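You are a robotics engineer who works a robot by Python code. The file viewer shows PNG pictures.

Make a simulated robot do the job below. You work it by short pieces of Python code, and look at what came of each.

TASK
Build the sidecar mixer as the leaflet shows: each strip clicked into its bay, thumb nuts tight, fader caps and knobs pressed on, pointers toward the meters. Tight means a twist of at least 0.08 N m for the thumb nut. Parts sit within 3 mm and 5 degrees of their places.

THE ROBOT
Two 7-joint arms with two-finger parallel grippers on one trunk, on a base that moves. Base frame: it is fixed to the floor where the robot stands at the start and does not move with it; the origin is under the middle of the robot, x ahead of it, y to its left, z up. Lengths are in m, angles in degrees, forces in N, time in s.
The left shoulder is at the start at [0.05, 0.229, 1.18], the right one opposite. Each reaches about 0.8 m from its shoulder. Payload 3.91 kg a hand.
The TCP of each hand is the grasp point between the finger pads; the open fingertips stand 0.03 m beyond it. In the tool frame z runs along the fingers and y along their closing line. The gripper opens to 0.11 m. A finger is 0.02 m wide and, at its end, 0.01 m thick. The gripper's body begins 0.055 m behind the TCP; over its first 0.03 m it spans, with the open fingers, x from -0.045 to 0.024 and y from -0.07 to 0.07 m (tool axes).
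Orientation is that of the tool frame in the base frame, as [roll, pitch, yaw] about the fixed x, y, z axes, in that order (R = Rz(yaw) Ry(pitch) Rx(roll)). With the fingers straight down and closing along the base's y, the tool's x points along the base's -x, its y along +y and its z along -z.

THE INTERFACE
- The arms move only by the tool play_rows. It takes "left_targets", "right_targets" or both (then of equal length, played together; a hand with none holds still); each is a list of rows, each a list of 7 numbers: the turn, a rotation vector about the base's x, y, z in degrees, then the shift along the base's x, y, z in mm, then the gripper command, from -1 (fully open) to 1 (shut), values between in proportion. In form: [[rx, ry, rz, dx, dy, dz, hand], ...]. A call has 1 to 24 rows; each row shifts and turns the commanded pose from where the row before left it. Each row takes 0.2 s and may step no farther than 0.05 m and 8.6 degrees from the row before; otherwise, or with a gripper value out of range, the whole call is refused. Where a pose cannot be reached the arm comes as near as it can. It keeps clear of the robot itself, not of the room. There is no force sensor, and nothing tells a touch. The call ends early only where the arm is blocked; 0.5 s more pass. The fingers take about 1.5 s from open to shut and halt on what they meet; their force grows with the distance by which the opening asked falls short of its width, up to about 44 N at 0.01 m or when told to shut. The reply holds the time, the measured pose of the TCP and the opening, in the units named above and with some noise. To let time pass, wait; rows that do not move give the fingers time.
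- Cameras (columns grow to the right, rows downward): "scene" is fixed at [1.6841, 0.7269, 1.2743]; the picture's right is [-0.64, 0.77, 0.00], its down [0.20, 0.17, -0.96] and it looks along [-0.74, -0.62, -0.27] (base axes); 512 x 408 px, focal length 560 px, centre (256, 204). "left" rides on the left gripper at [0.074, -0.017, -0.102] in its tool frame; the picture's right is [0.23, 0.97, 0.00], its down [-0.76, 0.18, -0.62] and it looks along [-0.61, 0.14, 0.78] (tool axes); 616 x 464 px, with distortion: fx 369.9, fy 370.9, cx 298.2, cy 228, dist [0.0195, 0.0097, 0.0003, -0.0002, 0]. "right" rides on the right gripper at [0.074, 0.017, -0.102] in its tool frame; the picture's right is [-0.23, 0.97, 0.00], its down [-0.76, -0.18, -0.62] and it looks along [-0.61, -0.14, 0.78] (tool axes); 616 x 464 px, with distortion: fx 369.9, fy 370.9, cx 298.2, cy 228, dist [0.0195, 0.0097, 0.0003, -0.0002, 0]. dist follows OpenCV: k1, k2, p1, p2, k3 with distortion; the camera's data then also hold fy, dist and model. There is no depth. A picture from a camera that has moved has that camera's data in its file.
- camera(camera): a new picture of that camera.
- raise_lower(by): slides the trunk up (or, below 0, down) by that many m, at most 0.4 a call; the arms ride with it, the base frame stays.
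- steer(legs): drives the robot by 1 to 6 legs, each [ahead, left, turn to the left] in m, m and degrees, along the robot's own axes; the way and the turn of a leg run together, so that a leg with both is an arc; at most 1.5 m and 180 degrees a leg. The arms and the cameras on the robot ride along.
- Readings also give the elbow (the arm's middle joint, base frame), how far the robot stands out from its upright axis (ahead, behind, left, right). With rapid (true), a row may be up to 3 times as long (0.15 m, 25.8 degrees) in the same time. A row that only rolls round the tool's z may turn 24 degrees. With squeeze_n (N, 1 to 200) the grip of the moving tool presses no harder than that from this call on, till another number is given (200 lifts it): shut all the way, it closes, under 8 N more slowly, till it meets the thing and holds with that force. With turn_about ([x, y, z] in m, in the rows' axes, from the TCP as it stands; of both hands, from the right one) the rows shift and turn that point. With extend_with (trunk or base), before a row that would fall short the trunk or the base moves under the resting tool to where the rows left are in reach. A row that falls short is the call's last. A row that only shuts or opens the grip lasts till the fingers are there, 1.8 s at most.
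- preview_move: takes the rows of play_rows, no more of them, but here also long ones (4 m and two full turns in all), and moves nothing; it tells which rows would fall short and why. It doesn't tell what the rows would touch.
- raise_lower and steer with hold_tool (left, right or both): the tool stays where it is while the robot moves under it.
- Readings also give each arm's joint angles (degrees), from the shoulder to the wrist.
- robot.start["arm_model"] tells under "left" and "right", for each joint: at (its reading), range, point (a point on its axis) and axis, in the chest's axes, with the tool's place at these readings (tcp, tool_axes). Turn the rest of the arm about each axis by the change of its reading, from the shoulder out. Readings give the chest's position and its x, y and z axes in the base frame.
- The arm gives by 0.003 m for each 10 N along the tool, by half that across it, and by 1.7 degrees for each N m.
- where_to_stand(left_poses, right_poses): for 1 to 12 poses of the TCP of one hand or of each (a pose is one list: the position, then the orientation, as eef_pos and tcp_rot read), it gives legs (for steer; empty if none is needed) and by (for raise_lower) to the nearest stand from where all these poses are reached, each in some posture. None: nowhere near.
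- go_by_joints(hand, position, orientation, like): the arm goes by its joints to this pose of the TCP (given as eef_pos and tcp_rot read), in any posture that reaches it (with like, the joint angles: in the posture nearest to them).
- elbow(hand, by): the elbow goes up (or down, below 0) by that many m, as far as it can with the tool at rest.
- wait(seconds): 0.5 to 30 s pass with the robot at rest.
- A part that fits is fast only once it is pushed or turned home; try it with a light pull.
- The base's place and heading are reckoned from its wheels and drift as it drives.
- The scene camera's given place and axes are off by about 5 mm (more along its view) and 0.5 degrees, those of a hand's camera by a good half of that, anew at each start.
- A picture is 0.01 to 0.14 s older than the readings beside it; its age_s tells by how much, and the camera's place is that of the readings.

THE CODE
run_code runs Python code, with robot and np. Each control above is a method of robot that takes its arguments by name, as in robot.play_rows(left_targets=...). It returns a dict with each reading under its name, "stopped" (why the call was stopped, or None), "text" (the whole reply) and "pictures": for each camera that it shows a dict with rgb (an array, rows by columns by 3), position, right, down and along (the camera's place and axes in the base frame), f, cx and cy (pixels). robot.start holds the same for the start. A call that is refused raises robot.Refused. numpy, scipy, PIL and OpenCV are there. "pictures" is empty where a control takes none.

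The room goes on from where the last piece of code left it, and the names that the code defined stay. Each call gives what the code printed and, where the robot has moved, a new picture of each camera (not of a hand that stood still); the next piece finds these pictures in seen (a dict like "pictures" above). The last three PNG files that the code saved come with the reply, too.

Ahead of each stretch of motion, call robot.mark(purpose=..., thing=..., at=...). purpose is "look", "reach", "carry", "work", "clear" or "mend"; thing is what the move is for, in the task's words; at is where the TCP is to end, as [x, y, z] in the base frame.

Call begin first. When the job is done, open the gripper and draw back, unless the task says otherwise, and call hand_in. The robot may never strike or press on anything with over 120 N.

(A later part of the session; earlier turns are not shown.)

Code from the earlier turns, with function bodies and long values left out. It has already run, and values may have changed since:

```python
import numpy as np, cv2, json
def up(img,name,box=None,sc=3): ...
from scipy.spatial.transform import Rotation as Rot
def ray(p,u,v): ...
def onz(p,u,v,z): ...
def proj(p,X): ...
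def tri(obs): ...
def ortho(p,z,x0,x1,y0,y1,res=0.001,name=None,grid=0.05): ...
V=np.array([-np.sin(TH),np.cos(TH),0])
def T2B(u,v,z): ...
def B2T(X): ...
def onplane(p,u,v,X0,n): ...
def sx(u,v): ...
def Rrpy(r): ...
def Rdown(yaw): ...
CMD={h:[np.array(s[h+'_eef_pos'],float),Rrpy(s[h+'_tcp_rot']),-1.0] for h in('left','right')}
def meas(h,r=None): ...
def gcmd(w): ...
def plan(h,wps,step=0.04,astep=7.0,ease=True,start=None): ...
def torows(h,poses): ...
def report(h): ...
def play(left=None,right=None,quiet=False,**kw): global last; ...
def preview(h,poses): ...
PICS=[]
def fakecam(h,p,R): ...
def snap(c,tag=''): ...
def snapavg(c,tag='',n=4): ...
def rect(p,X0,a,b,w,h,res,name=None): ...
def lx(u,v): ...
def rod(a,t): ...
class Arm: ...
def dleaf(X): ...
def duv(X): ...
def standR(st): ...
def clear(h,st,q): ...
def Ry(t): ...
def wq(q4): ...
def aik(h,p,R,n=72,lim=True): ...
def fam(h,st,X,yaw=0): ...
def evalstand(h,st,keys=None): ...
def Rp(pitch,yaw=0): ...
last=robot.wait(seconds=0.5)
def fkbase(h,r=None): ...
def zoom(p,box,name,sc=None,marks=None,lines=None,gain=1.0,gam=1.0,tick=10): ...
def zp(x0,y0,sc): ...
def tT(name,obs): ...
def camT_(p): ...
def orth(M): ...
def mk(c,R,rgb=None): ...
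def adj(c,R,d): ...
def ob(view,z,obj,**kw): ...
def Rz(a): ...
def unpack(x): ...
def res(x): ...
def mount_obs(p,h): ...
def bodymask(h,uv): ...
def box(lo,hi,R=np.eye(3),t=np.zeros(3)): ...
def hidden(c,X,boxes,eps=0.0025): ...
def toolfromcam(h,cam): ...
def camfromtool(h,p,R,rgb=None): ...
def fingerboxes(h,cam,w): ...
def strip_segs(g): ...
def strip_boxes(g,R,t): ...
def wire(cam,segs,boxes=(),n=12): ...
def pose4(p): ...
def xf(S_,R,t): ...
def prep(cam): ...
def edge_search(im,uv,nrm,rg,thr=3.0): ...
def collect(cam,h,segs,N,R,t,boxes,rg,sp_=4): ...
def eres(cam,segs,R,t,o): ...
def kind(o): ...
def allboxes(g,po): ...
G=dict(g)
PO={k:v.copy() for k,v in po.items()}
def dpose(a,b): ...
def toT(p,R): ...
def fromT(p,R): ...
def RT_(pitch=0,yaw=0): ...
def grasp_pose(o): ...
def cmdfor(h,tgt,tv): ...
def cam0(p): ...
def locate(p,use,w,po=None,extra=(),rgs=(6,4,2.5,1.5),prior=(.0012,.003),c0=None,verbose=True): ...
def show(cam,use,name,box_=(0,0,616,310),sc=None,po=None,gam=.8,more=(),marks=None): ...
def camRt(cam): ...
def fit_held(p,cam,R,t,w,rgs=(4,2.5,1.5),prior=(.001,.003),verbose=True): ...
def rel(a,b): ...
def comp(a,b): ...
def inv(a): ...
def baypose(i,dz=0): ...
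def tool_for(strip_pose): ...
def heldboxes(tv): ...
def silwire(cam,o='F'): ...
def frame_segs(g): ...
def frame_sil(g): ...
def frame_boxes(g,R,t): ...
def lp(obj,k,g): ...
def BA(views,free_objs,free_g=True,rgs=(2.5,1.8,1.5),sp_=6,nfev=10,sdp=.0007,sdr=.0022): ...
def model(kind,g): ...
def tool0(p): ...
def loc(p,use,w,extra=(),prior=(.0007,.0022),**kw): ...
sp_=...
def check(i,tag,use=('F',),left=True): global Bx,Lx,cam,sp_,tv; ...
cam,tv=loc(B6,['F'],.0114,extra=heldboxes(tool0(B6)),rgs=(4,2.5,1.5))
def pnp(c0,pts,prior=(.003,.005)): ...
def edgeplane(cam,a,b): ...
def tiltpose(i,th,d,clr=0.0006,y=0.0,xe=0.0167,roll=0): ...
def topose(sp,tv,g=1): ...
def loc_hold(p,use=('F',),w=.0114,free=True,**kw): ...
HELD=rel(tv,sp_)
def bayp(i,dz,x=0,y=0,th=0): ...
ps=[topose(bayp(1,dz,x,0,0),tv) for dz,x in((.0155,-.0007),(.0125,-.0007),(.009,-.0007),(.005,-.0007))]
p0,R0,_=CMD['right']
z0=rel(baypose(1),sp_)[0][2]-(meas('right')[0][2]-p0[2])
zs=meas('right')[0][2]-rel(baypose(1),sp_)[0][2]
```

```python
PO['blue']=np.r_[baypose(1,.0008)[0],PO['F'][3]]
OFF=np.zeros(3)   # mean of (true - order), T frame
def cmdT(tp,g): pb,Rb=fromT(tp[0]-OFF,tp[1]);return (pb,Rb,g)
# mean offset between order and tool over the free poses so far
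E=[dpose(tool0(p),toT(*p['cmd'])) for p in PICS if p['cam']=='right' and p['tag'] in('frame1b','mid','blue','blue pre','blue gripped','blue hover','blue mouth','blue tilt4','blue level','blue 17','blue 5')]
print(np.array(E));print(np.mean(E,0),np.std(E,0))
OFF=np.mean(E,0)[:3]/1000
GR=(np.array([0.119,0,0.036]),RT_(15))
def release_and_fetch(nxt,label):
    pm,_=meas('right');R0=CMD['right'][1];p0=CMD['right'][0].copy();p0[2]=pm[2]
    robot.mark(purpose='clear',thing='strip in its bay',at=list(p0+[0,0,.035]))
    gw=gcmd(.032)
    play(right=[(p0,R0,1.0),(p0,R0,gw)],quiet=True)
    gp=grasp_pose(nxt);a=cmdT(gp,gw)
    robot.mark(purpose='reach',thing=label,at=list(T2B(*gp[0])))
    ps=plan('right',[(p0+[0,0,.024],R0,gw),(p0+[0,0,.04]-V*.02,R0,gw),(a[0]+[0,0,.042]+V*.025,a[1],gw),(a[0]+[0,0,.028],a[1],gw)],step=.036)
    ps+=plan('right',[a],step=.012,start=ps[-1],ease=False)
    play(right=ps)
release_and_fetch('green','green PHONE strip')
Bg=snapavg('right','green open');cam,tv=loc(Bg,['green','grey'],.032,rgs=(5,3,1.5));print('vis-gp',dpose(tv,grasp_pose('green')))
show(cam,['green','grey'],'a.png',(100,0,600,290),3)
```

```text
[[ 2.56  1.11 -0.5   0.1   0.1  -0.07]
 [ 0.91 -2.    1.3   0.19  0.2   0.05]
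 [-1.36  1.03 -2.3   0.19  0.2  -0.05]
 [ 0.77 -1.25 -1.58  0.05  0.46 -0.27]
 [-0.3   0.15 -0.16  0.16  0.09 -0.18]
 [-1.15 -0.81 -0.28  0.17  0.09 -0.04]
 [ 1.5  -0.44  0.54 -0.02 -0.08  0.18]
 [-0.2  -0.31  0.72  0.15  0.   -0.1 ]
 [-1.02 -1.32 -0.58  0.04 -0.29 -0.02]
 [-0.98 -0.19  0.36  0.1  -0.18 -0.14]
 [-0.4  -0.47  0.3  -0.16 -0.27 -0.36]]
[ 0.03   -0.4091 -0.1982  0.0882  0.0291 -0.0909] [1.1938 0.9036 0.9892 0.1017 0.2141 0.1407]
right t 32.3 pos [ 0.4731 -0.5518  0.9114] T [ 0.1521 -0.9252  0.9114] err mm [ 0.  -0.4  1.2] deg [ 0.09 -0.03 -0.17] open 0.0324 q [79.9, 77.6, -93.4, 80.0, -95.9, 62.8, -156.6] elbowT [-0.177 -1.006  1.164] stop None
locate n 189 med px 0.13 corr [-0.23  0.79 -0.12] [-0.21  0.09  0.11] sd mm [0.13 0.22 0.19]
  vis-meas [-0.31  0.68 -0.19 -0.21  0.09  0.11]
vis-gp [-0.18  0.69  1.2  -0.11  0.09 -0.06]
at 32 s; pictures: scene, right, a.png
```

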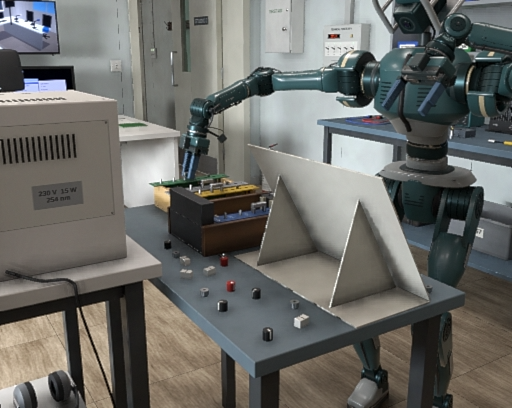

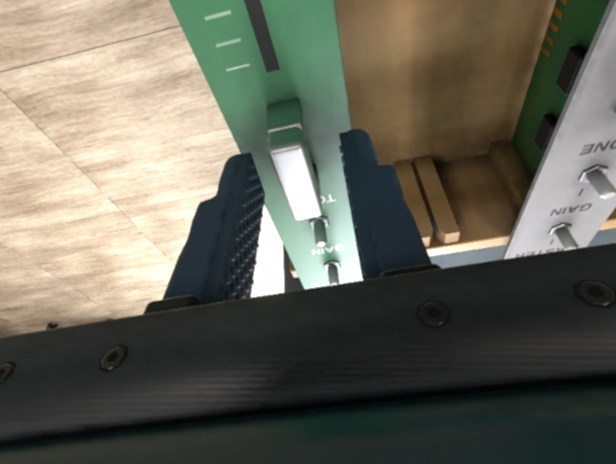

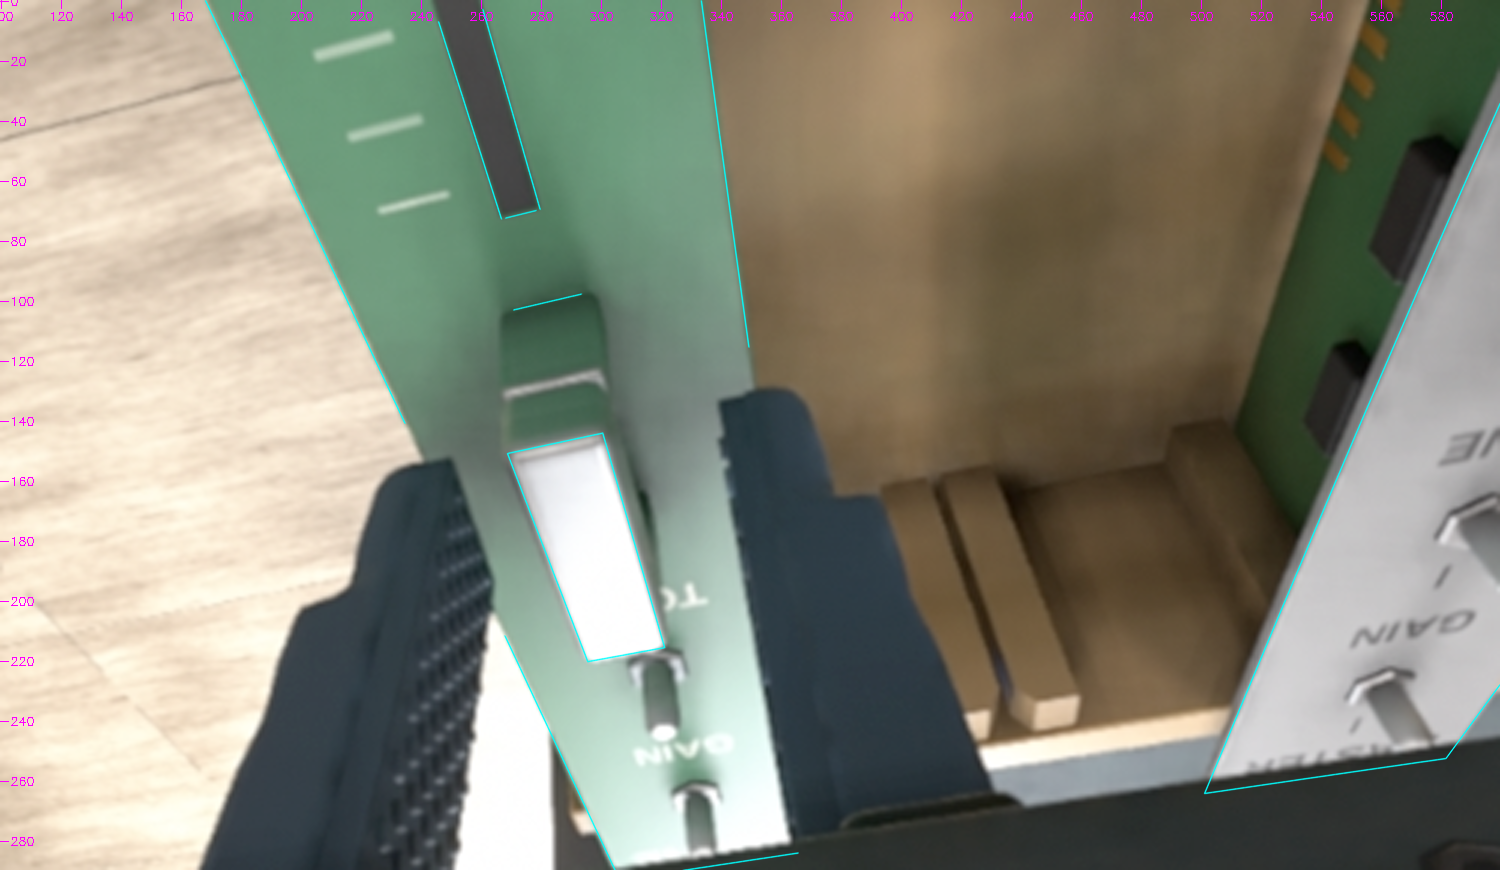

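```python
XE=0.016
def grip_and_carry(o,i,label,tv):
    global HELD
    R,t=pose4(PO[o]);HELD=rel(tv,(t,R));HELD=(HELD[0]*[1,0,1],HELD[1])
    p0,R0,_=CMD['right'];play(right=[(p0,R0,1.0)],quiet=True);print('opening',last['right_opening'])
    del PO[o]
    pb,Rb,_=cmdT(tool_for(tiltpose(i,4,-.009,.002,xe=XE)),1)
    ps=[(p0+[0,0,.006],R0,1)]+plan('right',[(p0+[0,0,.07],R0,1)],step=0.02,ease=False,start=(p0+[0,0,.006],R0,1))
    top=p0[2]+.106;q=pb-V*.05;q[2]=top
    ps+=plan('right',[(p0+[0,0,.097]+V*.006,R0,1),(p0+[0,0,.106]+V*.03,R0,1),(q,Rb,1),(pb+[0,0,.012]-V*.004,Rb,1),(pb,Rb,1)],step=0.036,start=ps[-1])
    robot.mark(purpose='carry',thing=label,at=list(T2B(*tool_for(baypose(i))[0])))
    play(right=ps)
def cardinfo(i,sp):
    t,R=rel(baypose(i,-.002),sp)
    print('near corner',((t+R@[XE,0,-.063]-[G['r0'],0,0])*1000).round(2),'far corner',((t+R@[.2206,0,-.063]-[G['r1'],0,0])*1000).round(2))
grip_and_carry('green',2,'green PHONE strip',tv)
check(2,'green hover',use=('F','blue'));cardinfo(2,sp_);cardinfo(2,comp(tool0(Bx),rel(tv,sp_)))
```

```text
opening 0.0118
right t 37.1 pos [ 0.6009 -0.1887  0.9872] T [ 0.1634 -0.5404  0.9872] err mm [ 0.8 -1.8  0.5] deg [0.05 0.1  0.08] open 0.0118 q [86.6, 31.7, -88.4, 78.9, -110.2, 81.9, -112.5] elbowT [-0.043 -0.801  1.171] stop None
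locate n 224 med px 0.13 corr [ 0.22  0.08 -0.76] [-0.05  0.11 -0.16] sd mm [0.22 0.5  0.21]
  vis-meas [ 0.03 -0.25 -0.93 -0.05  0.11 -0.16]
held n 217 med 0.17 [-0.36 -0.49  0.68] [ 0.52  0.11 -0.06]
hole vs stud [-4.06 -1.38 68.79] far end [-4.51 -1.93 82.85] rot [ 0.49 -3.67 -0.13]
near corner [ 1.76 -0.89  8.94] far corner [-1.37 -1.4  22.02]
near corner [ 1.91 -0.82  9.69] far corner [-1.24 -0.76 23.15]
at 37 s; pictures: scene, right, a.png, c.png
```

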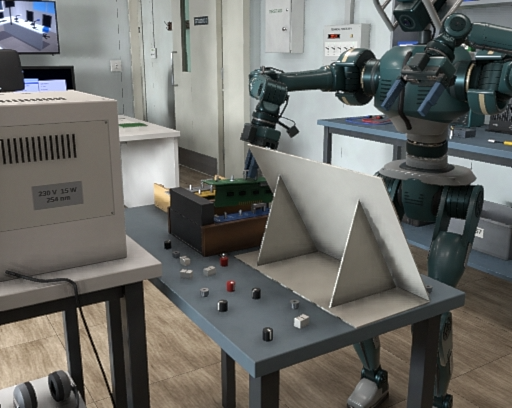

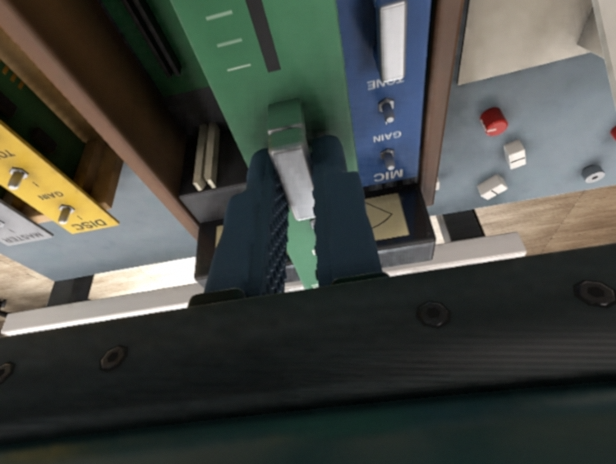

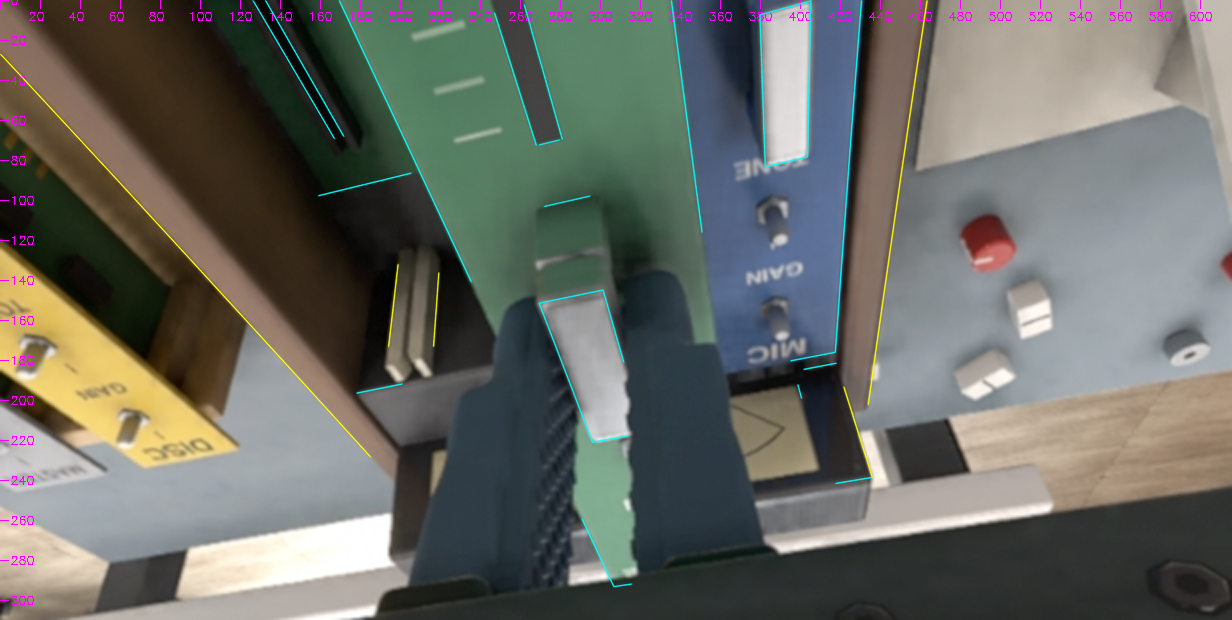

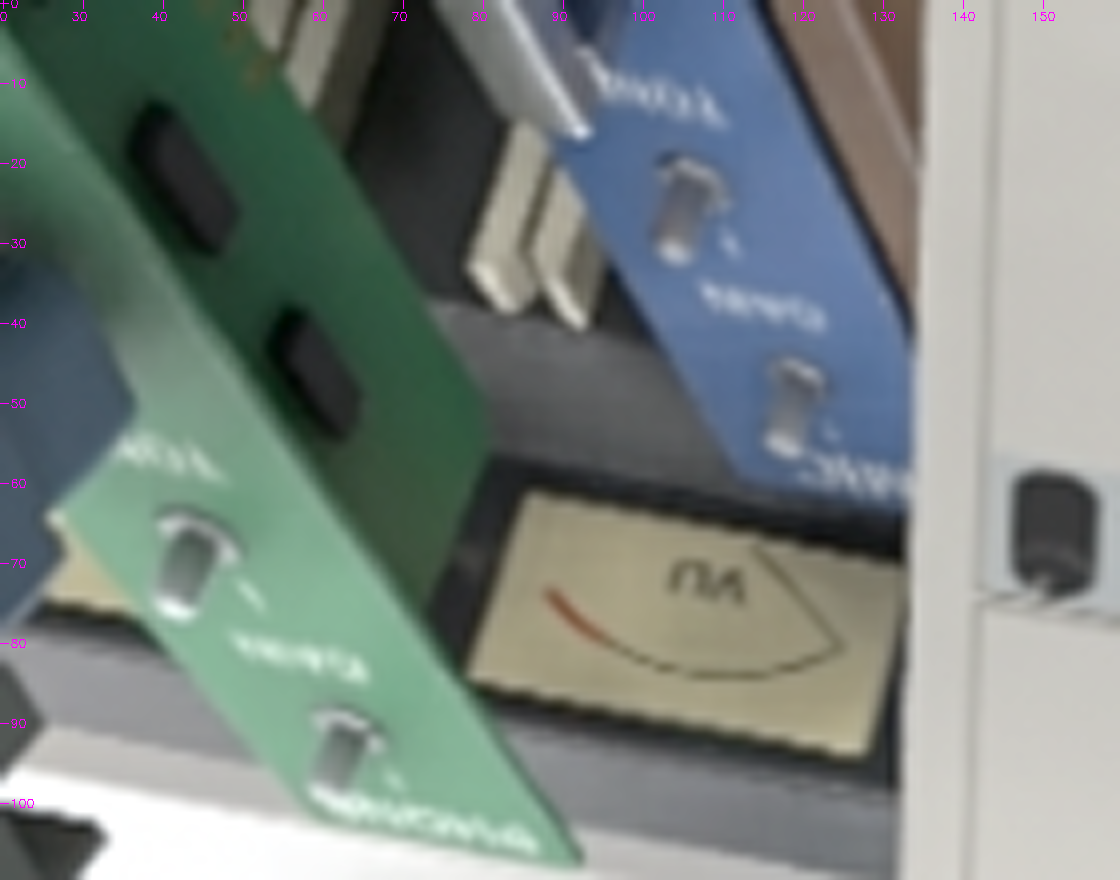

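```python
def blend(a,b,f): return a[0]+f*(b[0]-a[0]),Rot.from_rotvec(f*Rot.from_matrix(b[1]@a[1].T).as_rotvec()).as_matrix()@a[1]
def expect(h): p,R=toT(*CMD[h][:2]);return p+OFF,R
def enter(i,tv,sp):
    global HELD
    HELD=blend(HELD,rel(tv,sp),.7)
    te=blend(expect('right'),blend(tv,tool0(Bx),.4),.5)
    ps=[topose(tiltpose(i,th,d,c,xe=XE),te) for th,d,c in((4,-.004,.0022),(4,.003,.002),(4,.008,.001),(3.7,.011,.0004),(2.7,.012,.0004),(1.5,.013,.0005),(0.4,.015,.0006))]
    ps+=[topose(bayp(i,.041,-.001,0,.1),te)]
    play(right=ps);return te
enter(2,tv,sp_)
check(2,'green in',use=('F','blue'));cardinfo(2,sp_)
```

```text
right t 39.2 pos [ 0.6064 -0.1864  0.9507] T [ 0.168  -0.5365  0.9507] err mm [ 0.1  1.4 -0.6] deg [-0.38  0.11  0.12] open 0.0118 q [84.0, 28.7, -88.9, 72.1, -108.4, 80.7, -116.2] elbowT [-0.039 -0.784  1.153] stop None
locate n 249 med px 0.14 corr [ 1.64 -0.38 -0.1 ] [-0.09  0.16 -0.19] sd mm [0.22 0.26 0.12]
  vis-meas [ 1.36 -0.81 -0.33 -0.09  0.16 -0.19]
held n 206 med 0.18 [ 0.01 -0.15 -0.04] [ 0.04 -0.1   0.01]
hole vs stud [-0.68  1.29 39.88] far end [-0.68  1.09 40.44] rot [-0.44 -0.15 -0.05]
near corner [  1.31   0.79 -21.08] far corner [ -1.4    0.61 -20.55]
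at 39 s; pictures: scene, right, a.png, c.png
```

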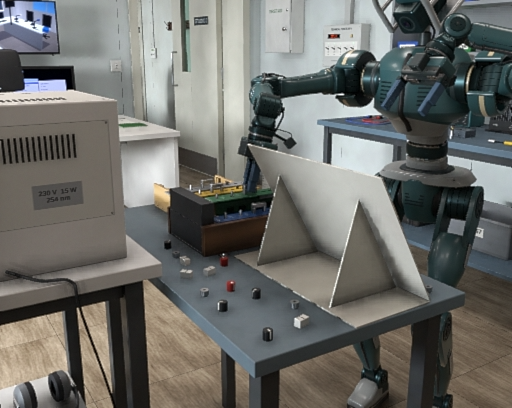

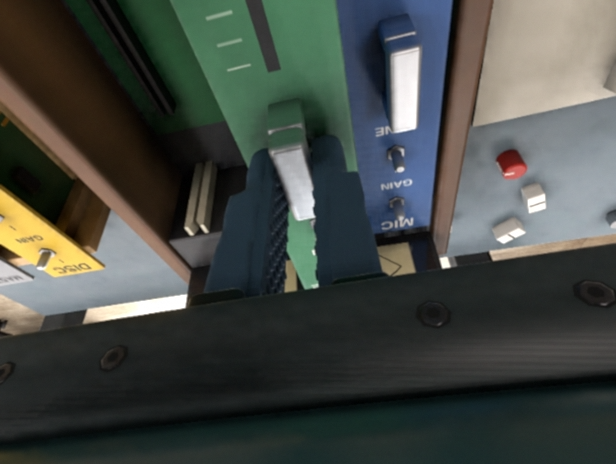

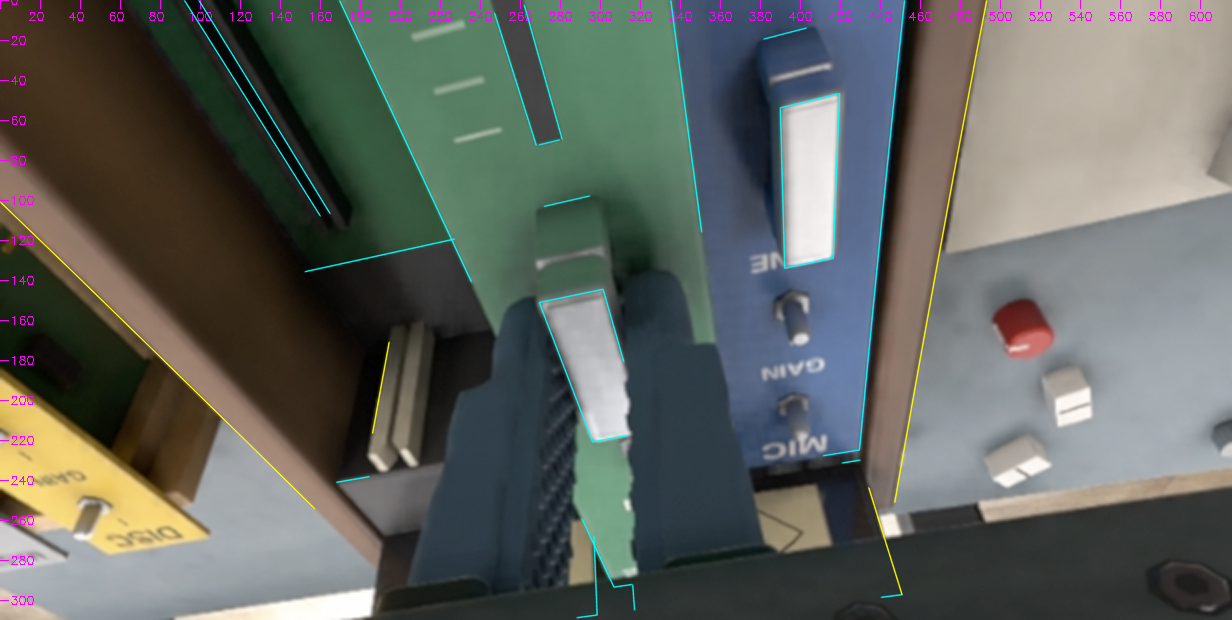

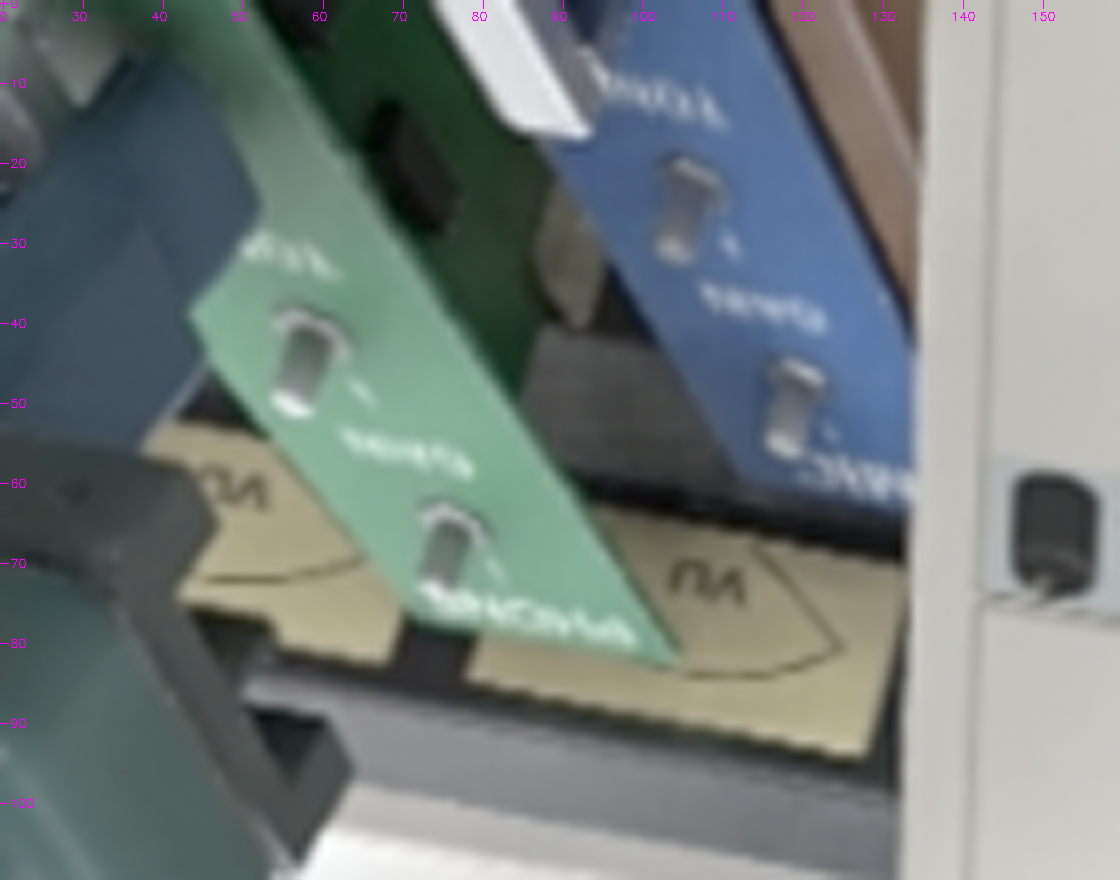

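```python
def slide(i,tv,sp):
    global HELD
    HELD=blend(HELD,rel(tv,sp),.7)
    te=blend(expect('right'),blend(tv,tool0(Bx),.3),.6)
    ps=[topose(bayp(i,dz,-.0003,-.0001,0),te) for dz in(.035,.027,.020,.015,.011,.007,.004)]
    play(right=ps)
slide(2,tv,sp_)
check(2,'green 4',use=('F','blue'),left=False)
```

```text
right t 40.9 pos [ 0.607  -0.19    0.9158] T [ 0.1696 -0.5398  0.9158] err mm [ 0.1 -0.5  1. ] deg [-0.02  0.09 -0.02] open 0.0118 q [80.7, 28.3, -89.8, 70.3, -109.9, 76.5, -116.4] elbowT [-0.044 -0.787  1.136] stop None
locate n 289 med px 0.25 corr [2.64 1.3  1.9 ] [-0.64  1.08  0.53] sd mm [0.14 0.24 0.15]
  vis-meas [ 1.34  1.27  0.39 -0.64  1.08  0.53]
held n 203 med 0.16 [-0.09 -0.17  0.12] [ 0.31 -0.02 -0.04]
hole vs stud [ 0.16 -0.96  8.37] far end [0.12 0.87 4.26] rot [-0.12  1.07  0.48]
at 41 s; pictures: scene, right, a.png
```

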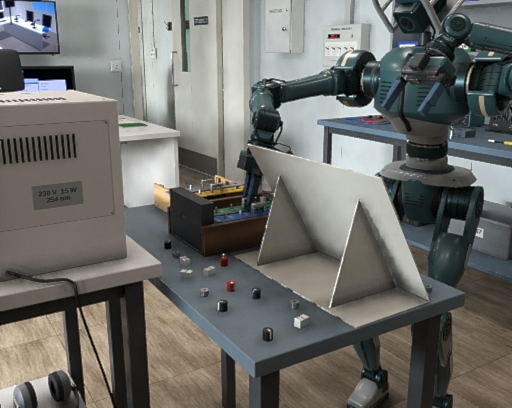

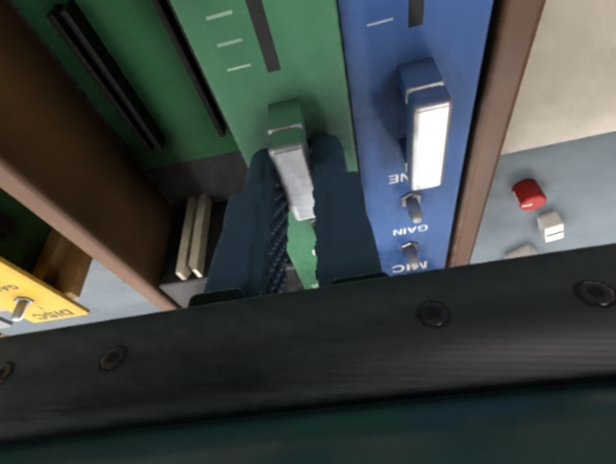

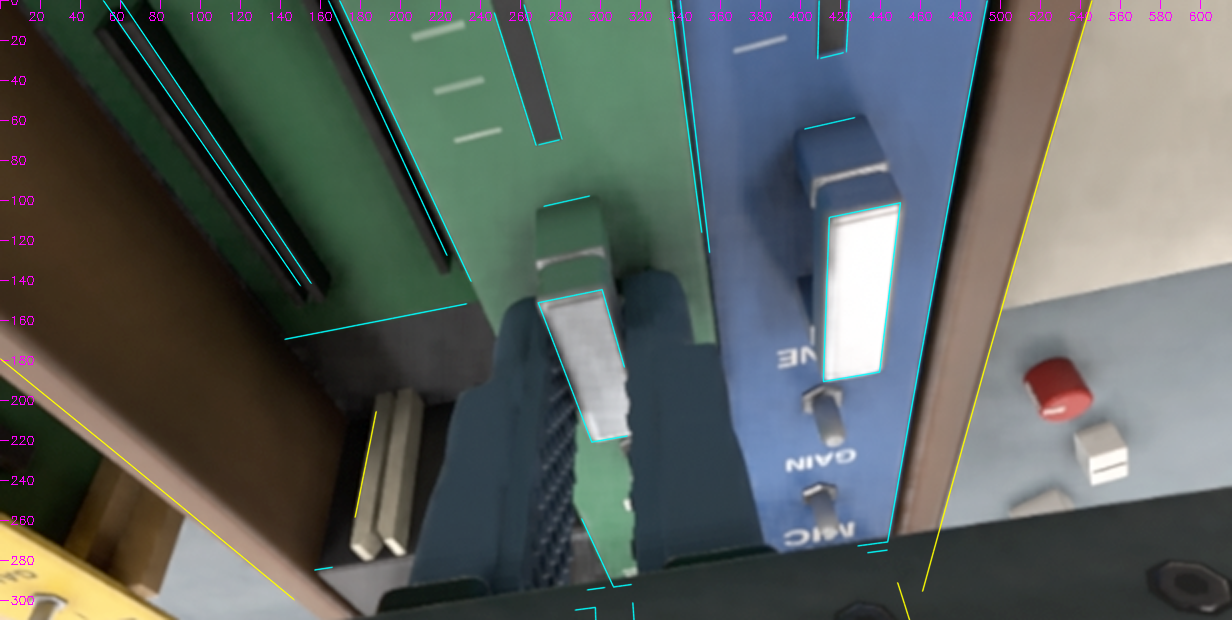

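```python
def press(i,label,deep=-.010):
    robot.mark(purpose='work',thing=label+': click it in',at=list(T2B(*tool_for(baypose(i))[0])))
    zs=tool_for(baypose(i))[0][2];p0,R0,_=CMD['right'];q=p0.copy();q[2]=zs+deep
    play(right=plan('right',[(q,R0,1)],step=0.004,ease=False),quiet=True)
    h1=(meas('right')[0][2]-zs)*1000;print('pressed: height %.1f'%h1,(meas('right')[0]-CMD['right'][0])*1000,last['chest position'])
    if h1>2.6: print('not down');return False
    q=q.copy();q[2]=meas('right')[0][2]+.0028
    play(right=plan('right',[(q,R0,1)],step=0.007,ease=False),quiet=True)
    h2=(meas('right')[0][2]-zs)*1000;print('pulled: height %.1f'%h2,(meas('right')[0]-CMD['right'][0])*1000,last['chest position'])
    return h2-h1<.8
print(press(2,'green PHONE strip'))
Bx=snapavg('right','green seated');zoom(Bx,(150,0,500,290),'a.png',sc=4,gam=.8)
Lx=snapavg('left','watch');zoom(Lx,(20,0,160,110),'c.png',sc=8,gam=.7)
```

```text
pressed: height 1.9 [ 0.7218 -0.2269 11.924 ] [-0.0025, 0.0003, 1.1832]
pulled: height 1.9 [ 0.7218 -0.2269 -2.8   ] [0.0009, 0.0002, 1.1816]
True
at 43 s; pictures: scene, right, a.png, c.png
```

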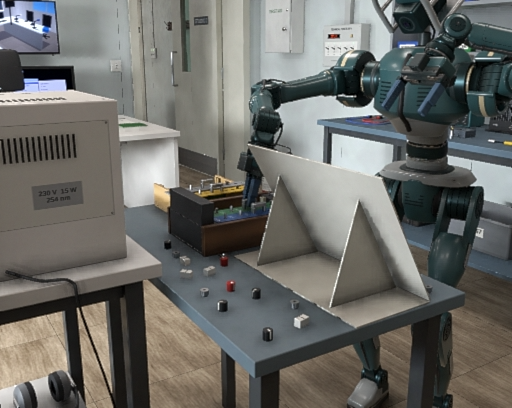

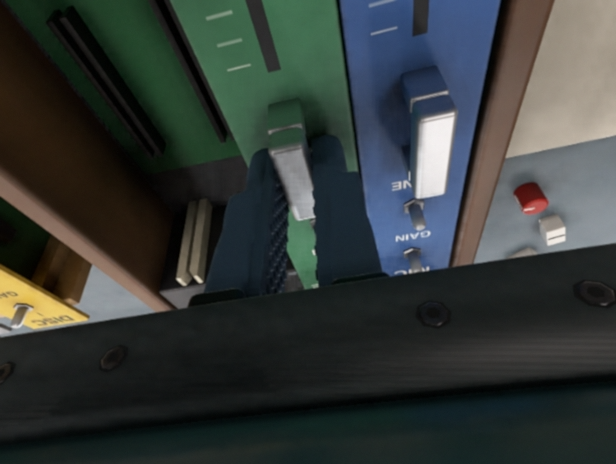

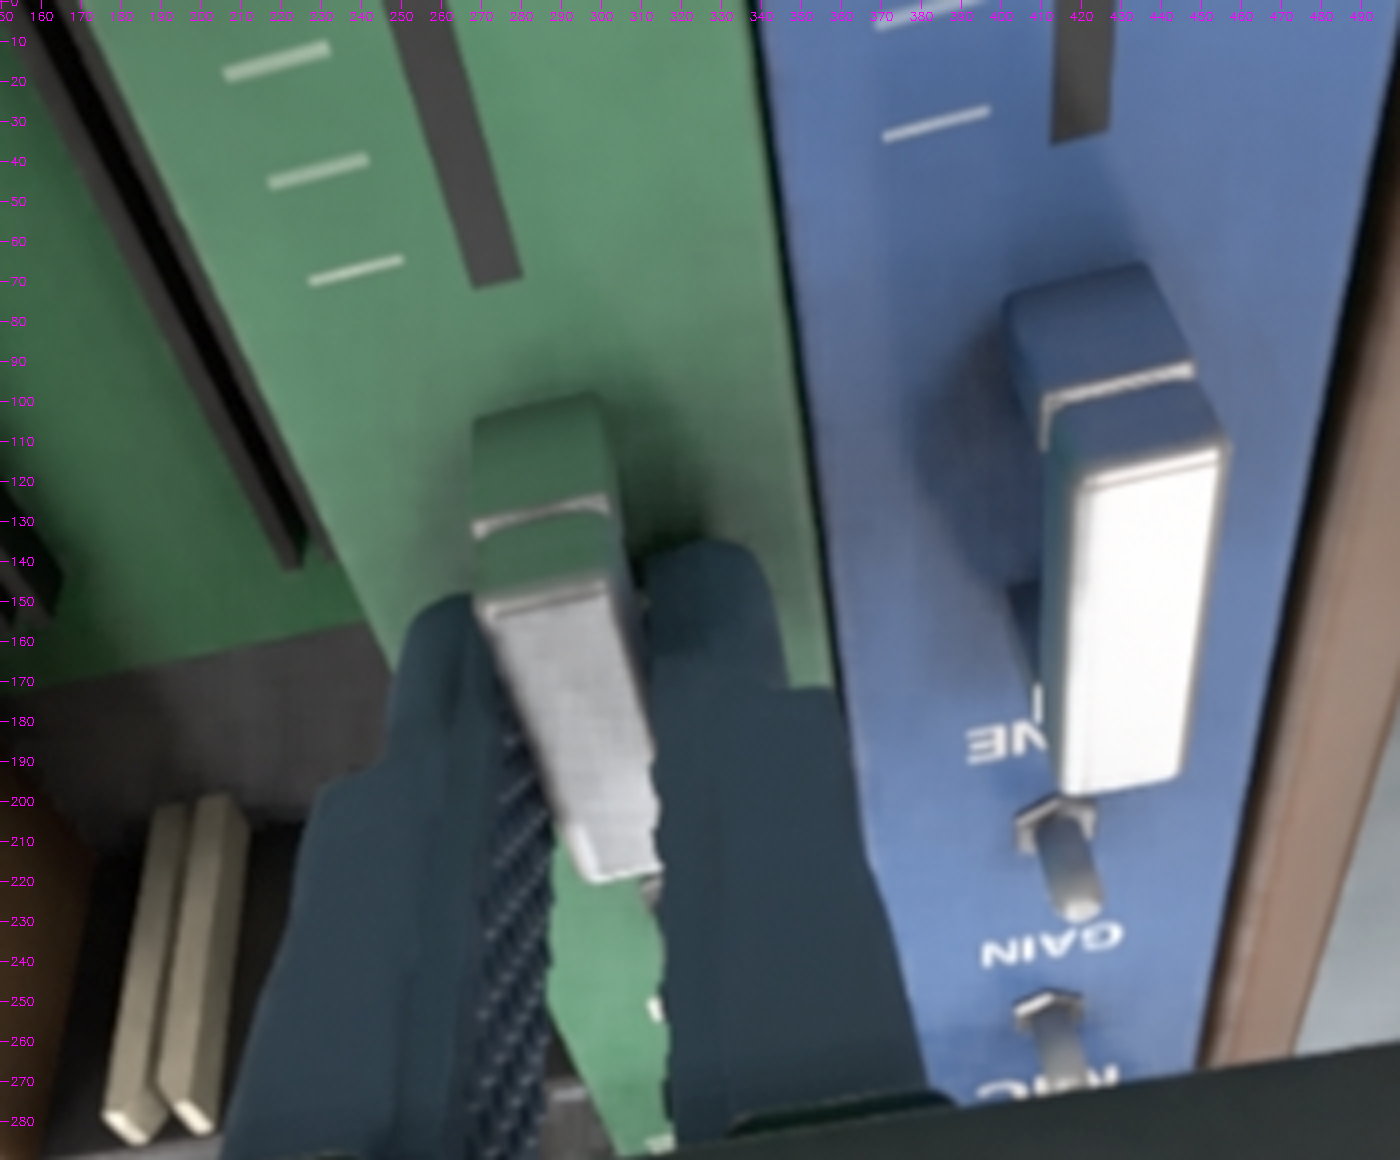

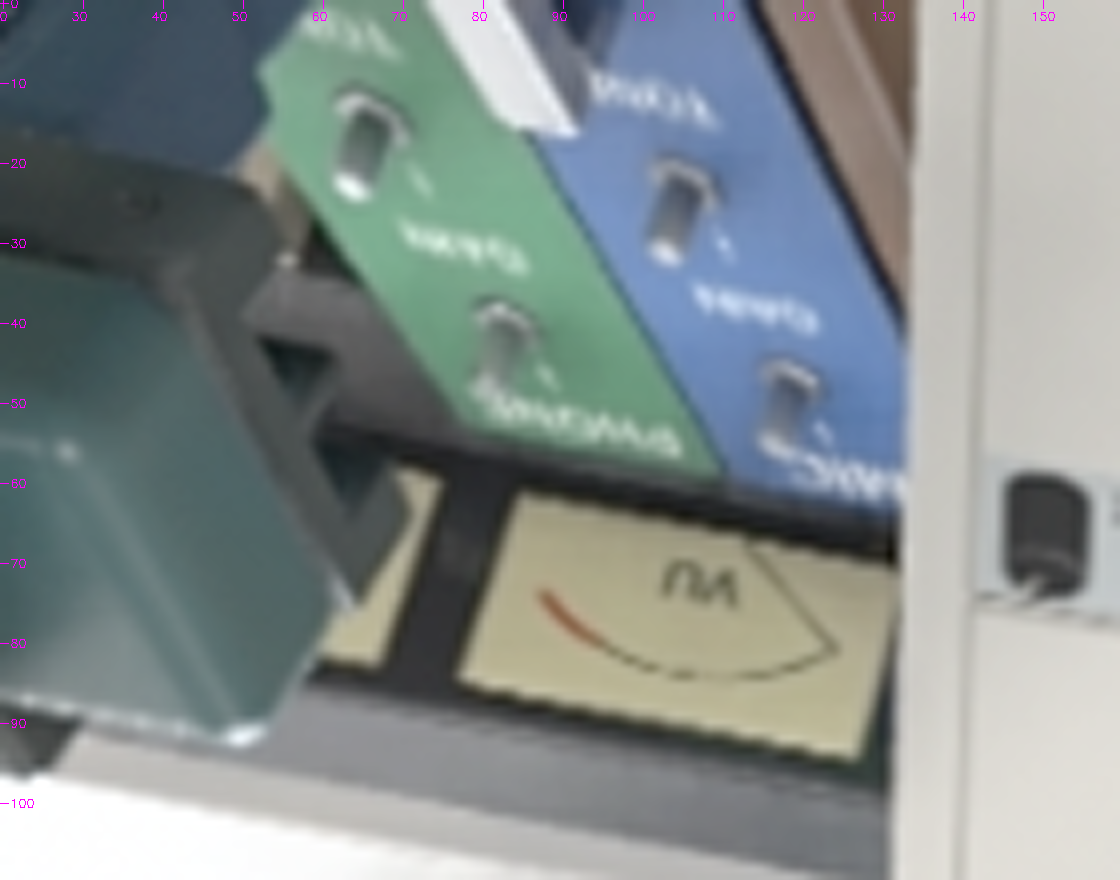

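```python
PO['green']=np.r_[baypose(2,.0008)[0],PO['F'][3]]
def loc(p,use,w,extra=(),prior=(.0003,.0008),**kw):
    t0=tool0(p);c0=camRt(camfromtool(p['cam'],*t0))
    cam=locate(p,list(use),w,extra=extra,c0=c0,prior=prior,**kw);tv=toolfromcam(p['cam'],cam)
    if kw.get('verbose',True): print('  vis-meas',dpose(tv,t0))
    return cam,tv
release_and_fetch('yellow','yellow DISC strip')
Bg=snapavg('right','yellow open');cam,tv=loc(Bg,['yellow','grey','F'],.032,rgs=(4,2.5,1.5));print('vis-gp',dpose(tv,grasp_pose('yellow')))
show(cam,['yellow','grey','F'],'a.png',(100,0,600,290),3)
```

```text
right t 46.3 pos [ 0.5338 -0.3752  0.9109] T [ 0.1562 -0.7385  0.9109] err mm [1.  0.2 0.5] deg [-0.06  0.13  0.04] open 0.0316 q [77.6, 59.8, -88.6, 88.7, -108.0, 70.9, -128.8] elbowT [-0.11  -0.939  1.142] stop None
locate n 400 med px 0.19 corr [-0.26 -0.77 -1.84] [-0.05 -0.11 -0.03] sd mm [0.07 0.17 0.08]
  vis-meas [-0.11 -0.88 -1.64 -0.05 -0.11 -0.03]
vis-gp [ 0.75  0.01 -0.96 -0.14 -0.01  0.01]
at 46 s; pictures: scene, right, a.png
```

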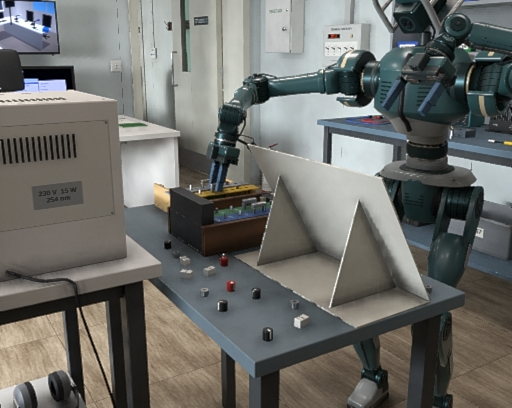

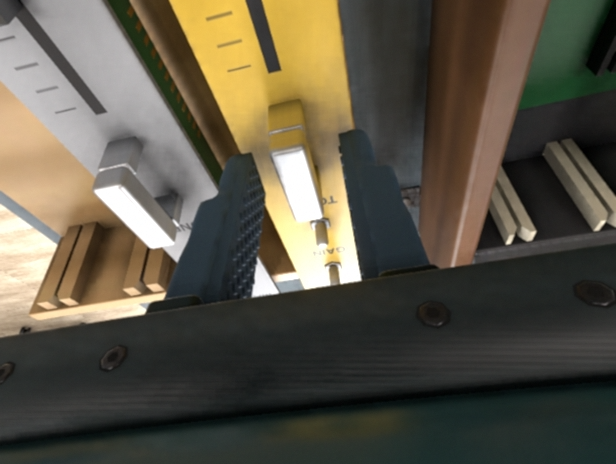

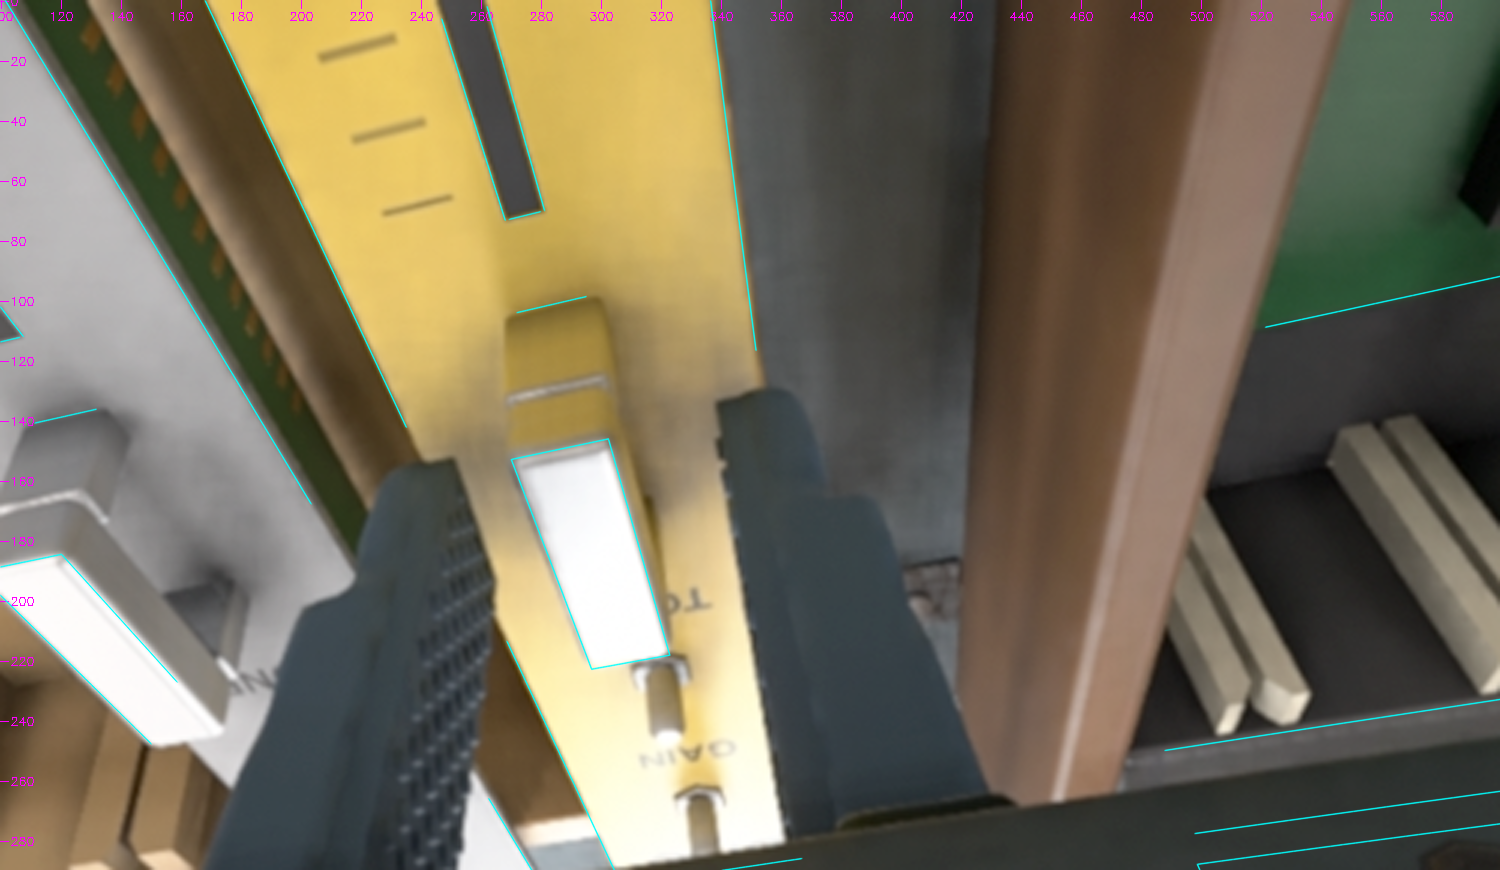

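```python
grip_and_carry('yellow',3,'yellow DISC strip',tv)
check(3,'yellow hover',use=('F','blue','green','grey'));cardinfo(3,sp_);cardinfo(3,comp(tool0(Bx),rel(tv,sp_)))
```

```text
opening 0.0117
right t 49.8 pos [ 0.586  -0.23    0.9844] T [ 0.1618 -0.5843  0.9844] err mm [-0.3  0.7 -0.2] deg [ 0.14 -0.03 -0.16] open 0.0117 q [86.1, 38.9, -87.4, 84.3, -110.3, 81.9, -114.3] elbowT [-0.053 -0.843  1.167] stop None
locate n 330 med px 0.26 corr [ 1.33  1.36 -0.56] [-0.09  0.18 -0.05] sd mm [0.14 0.14 0.12]
  vis-meas [ 1.1   1.16 -0.83 -0.09  0.18 -0.05]
held n 215 med 0.11 [ 1.19 -0.16 -0.22] [ 0.19 -0.13  0.01]
hole vs stud [-3.13  2.45 66.81] far end [-3.65  1.66 81.94] rot [ 0.23 -3.95 -0.2 ]
near corner [2.99 2.64 7.06] far corner [-0.2   1.91 21.13]
near corner [2.24 1.54 7.59] far corner [-0.99  0.97 22.29]
at 50 s; pictures: scene, right, a.png, c.png
```

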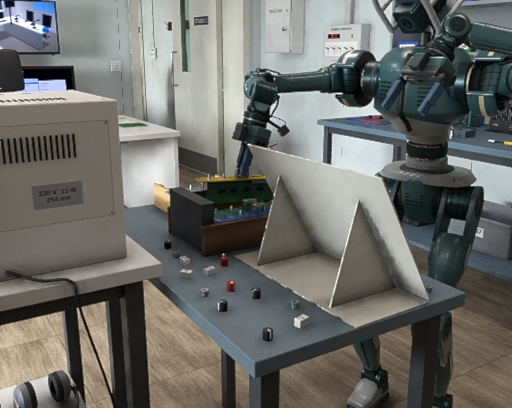

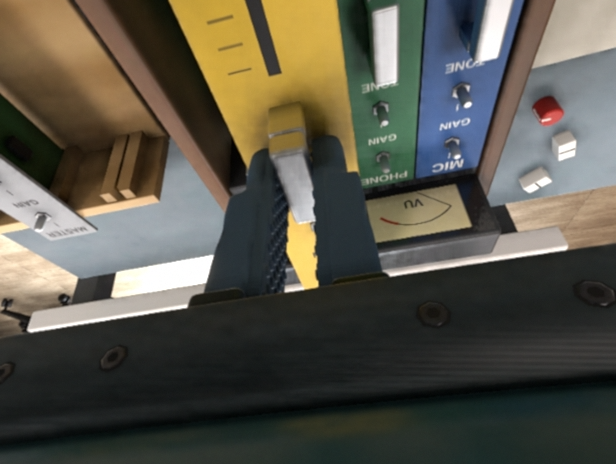

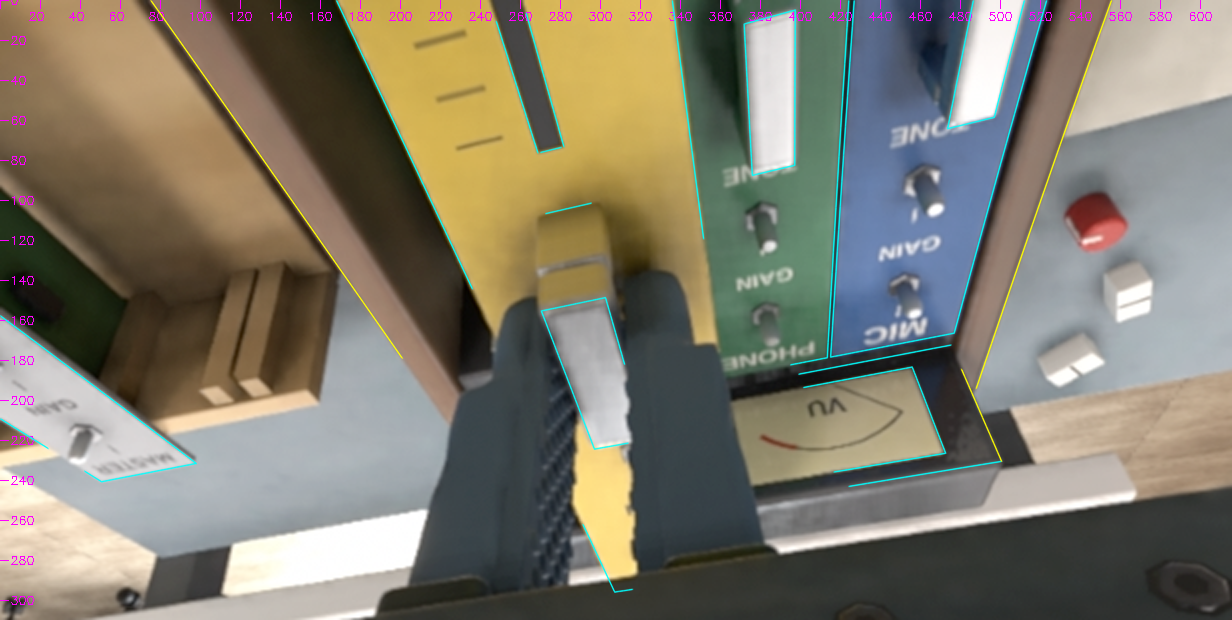

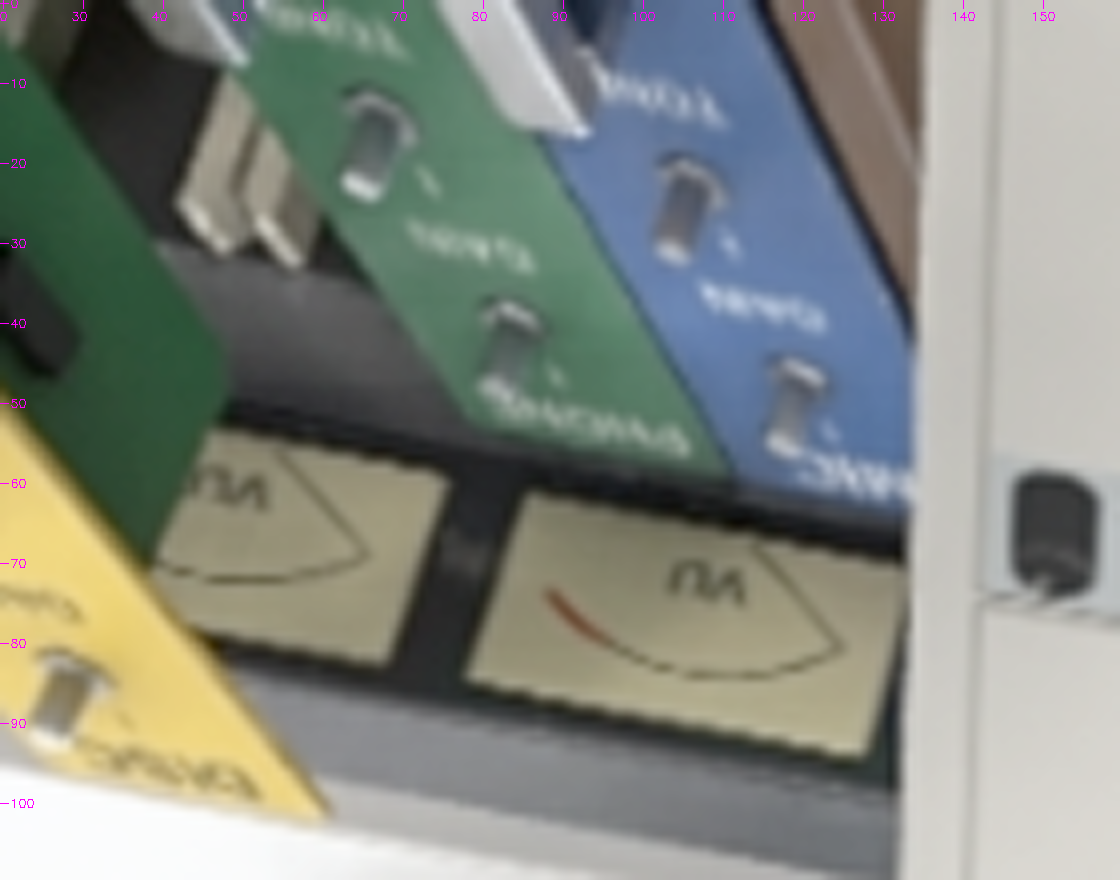

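```python
HELD=rel(tv,sp_)
enter(3,tv,sp_)
check(3,'yellow in',use=('F','blue','green','grey'));cardinfo(3,sp_)
```

```text
right t 51.8 pos [ 0.5914 -0.2327  0.95  ] T [ 0.1678 -0.5852  0.95  ] err mm [ 0.3  0.2 -0.2] deg [ 0.08  0.01 -0.23] open 0.0117 q [83.0, 37.0, -87.8, 78.5, -108.5, 79.8, -118.0] elbowT [-0.05  -0.828  1.15 ] stop None
locate n 331 med px 0.18 corr [ 1.39  0.42 -1.07] [-0.05  0.01  0.07] sd mm [0.11 0.09 0.11]
  vis-meas [ 1.4   0.46 -1.07 -0.05  0.01  0.07]
held n 195 med 0.10 [ 0.13  0.23 -0.22] [-0.69 -0.07  0.06]
hole vs stud [ 0.69  0.37 39.64] far end [ 0.69  0.36 40.33] rot [-0.71 -0.18 -0.  ]
near corner [  2.71  -0.41 -21.3 ] far corner [  0.01  -0.42 -20.66]
at 52 s; pictures: scene, right, a.png, c.png
```

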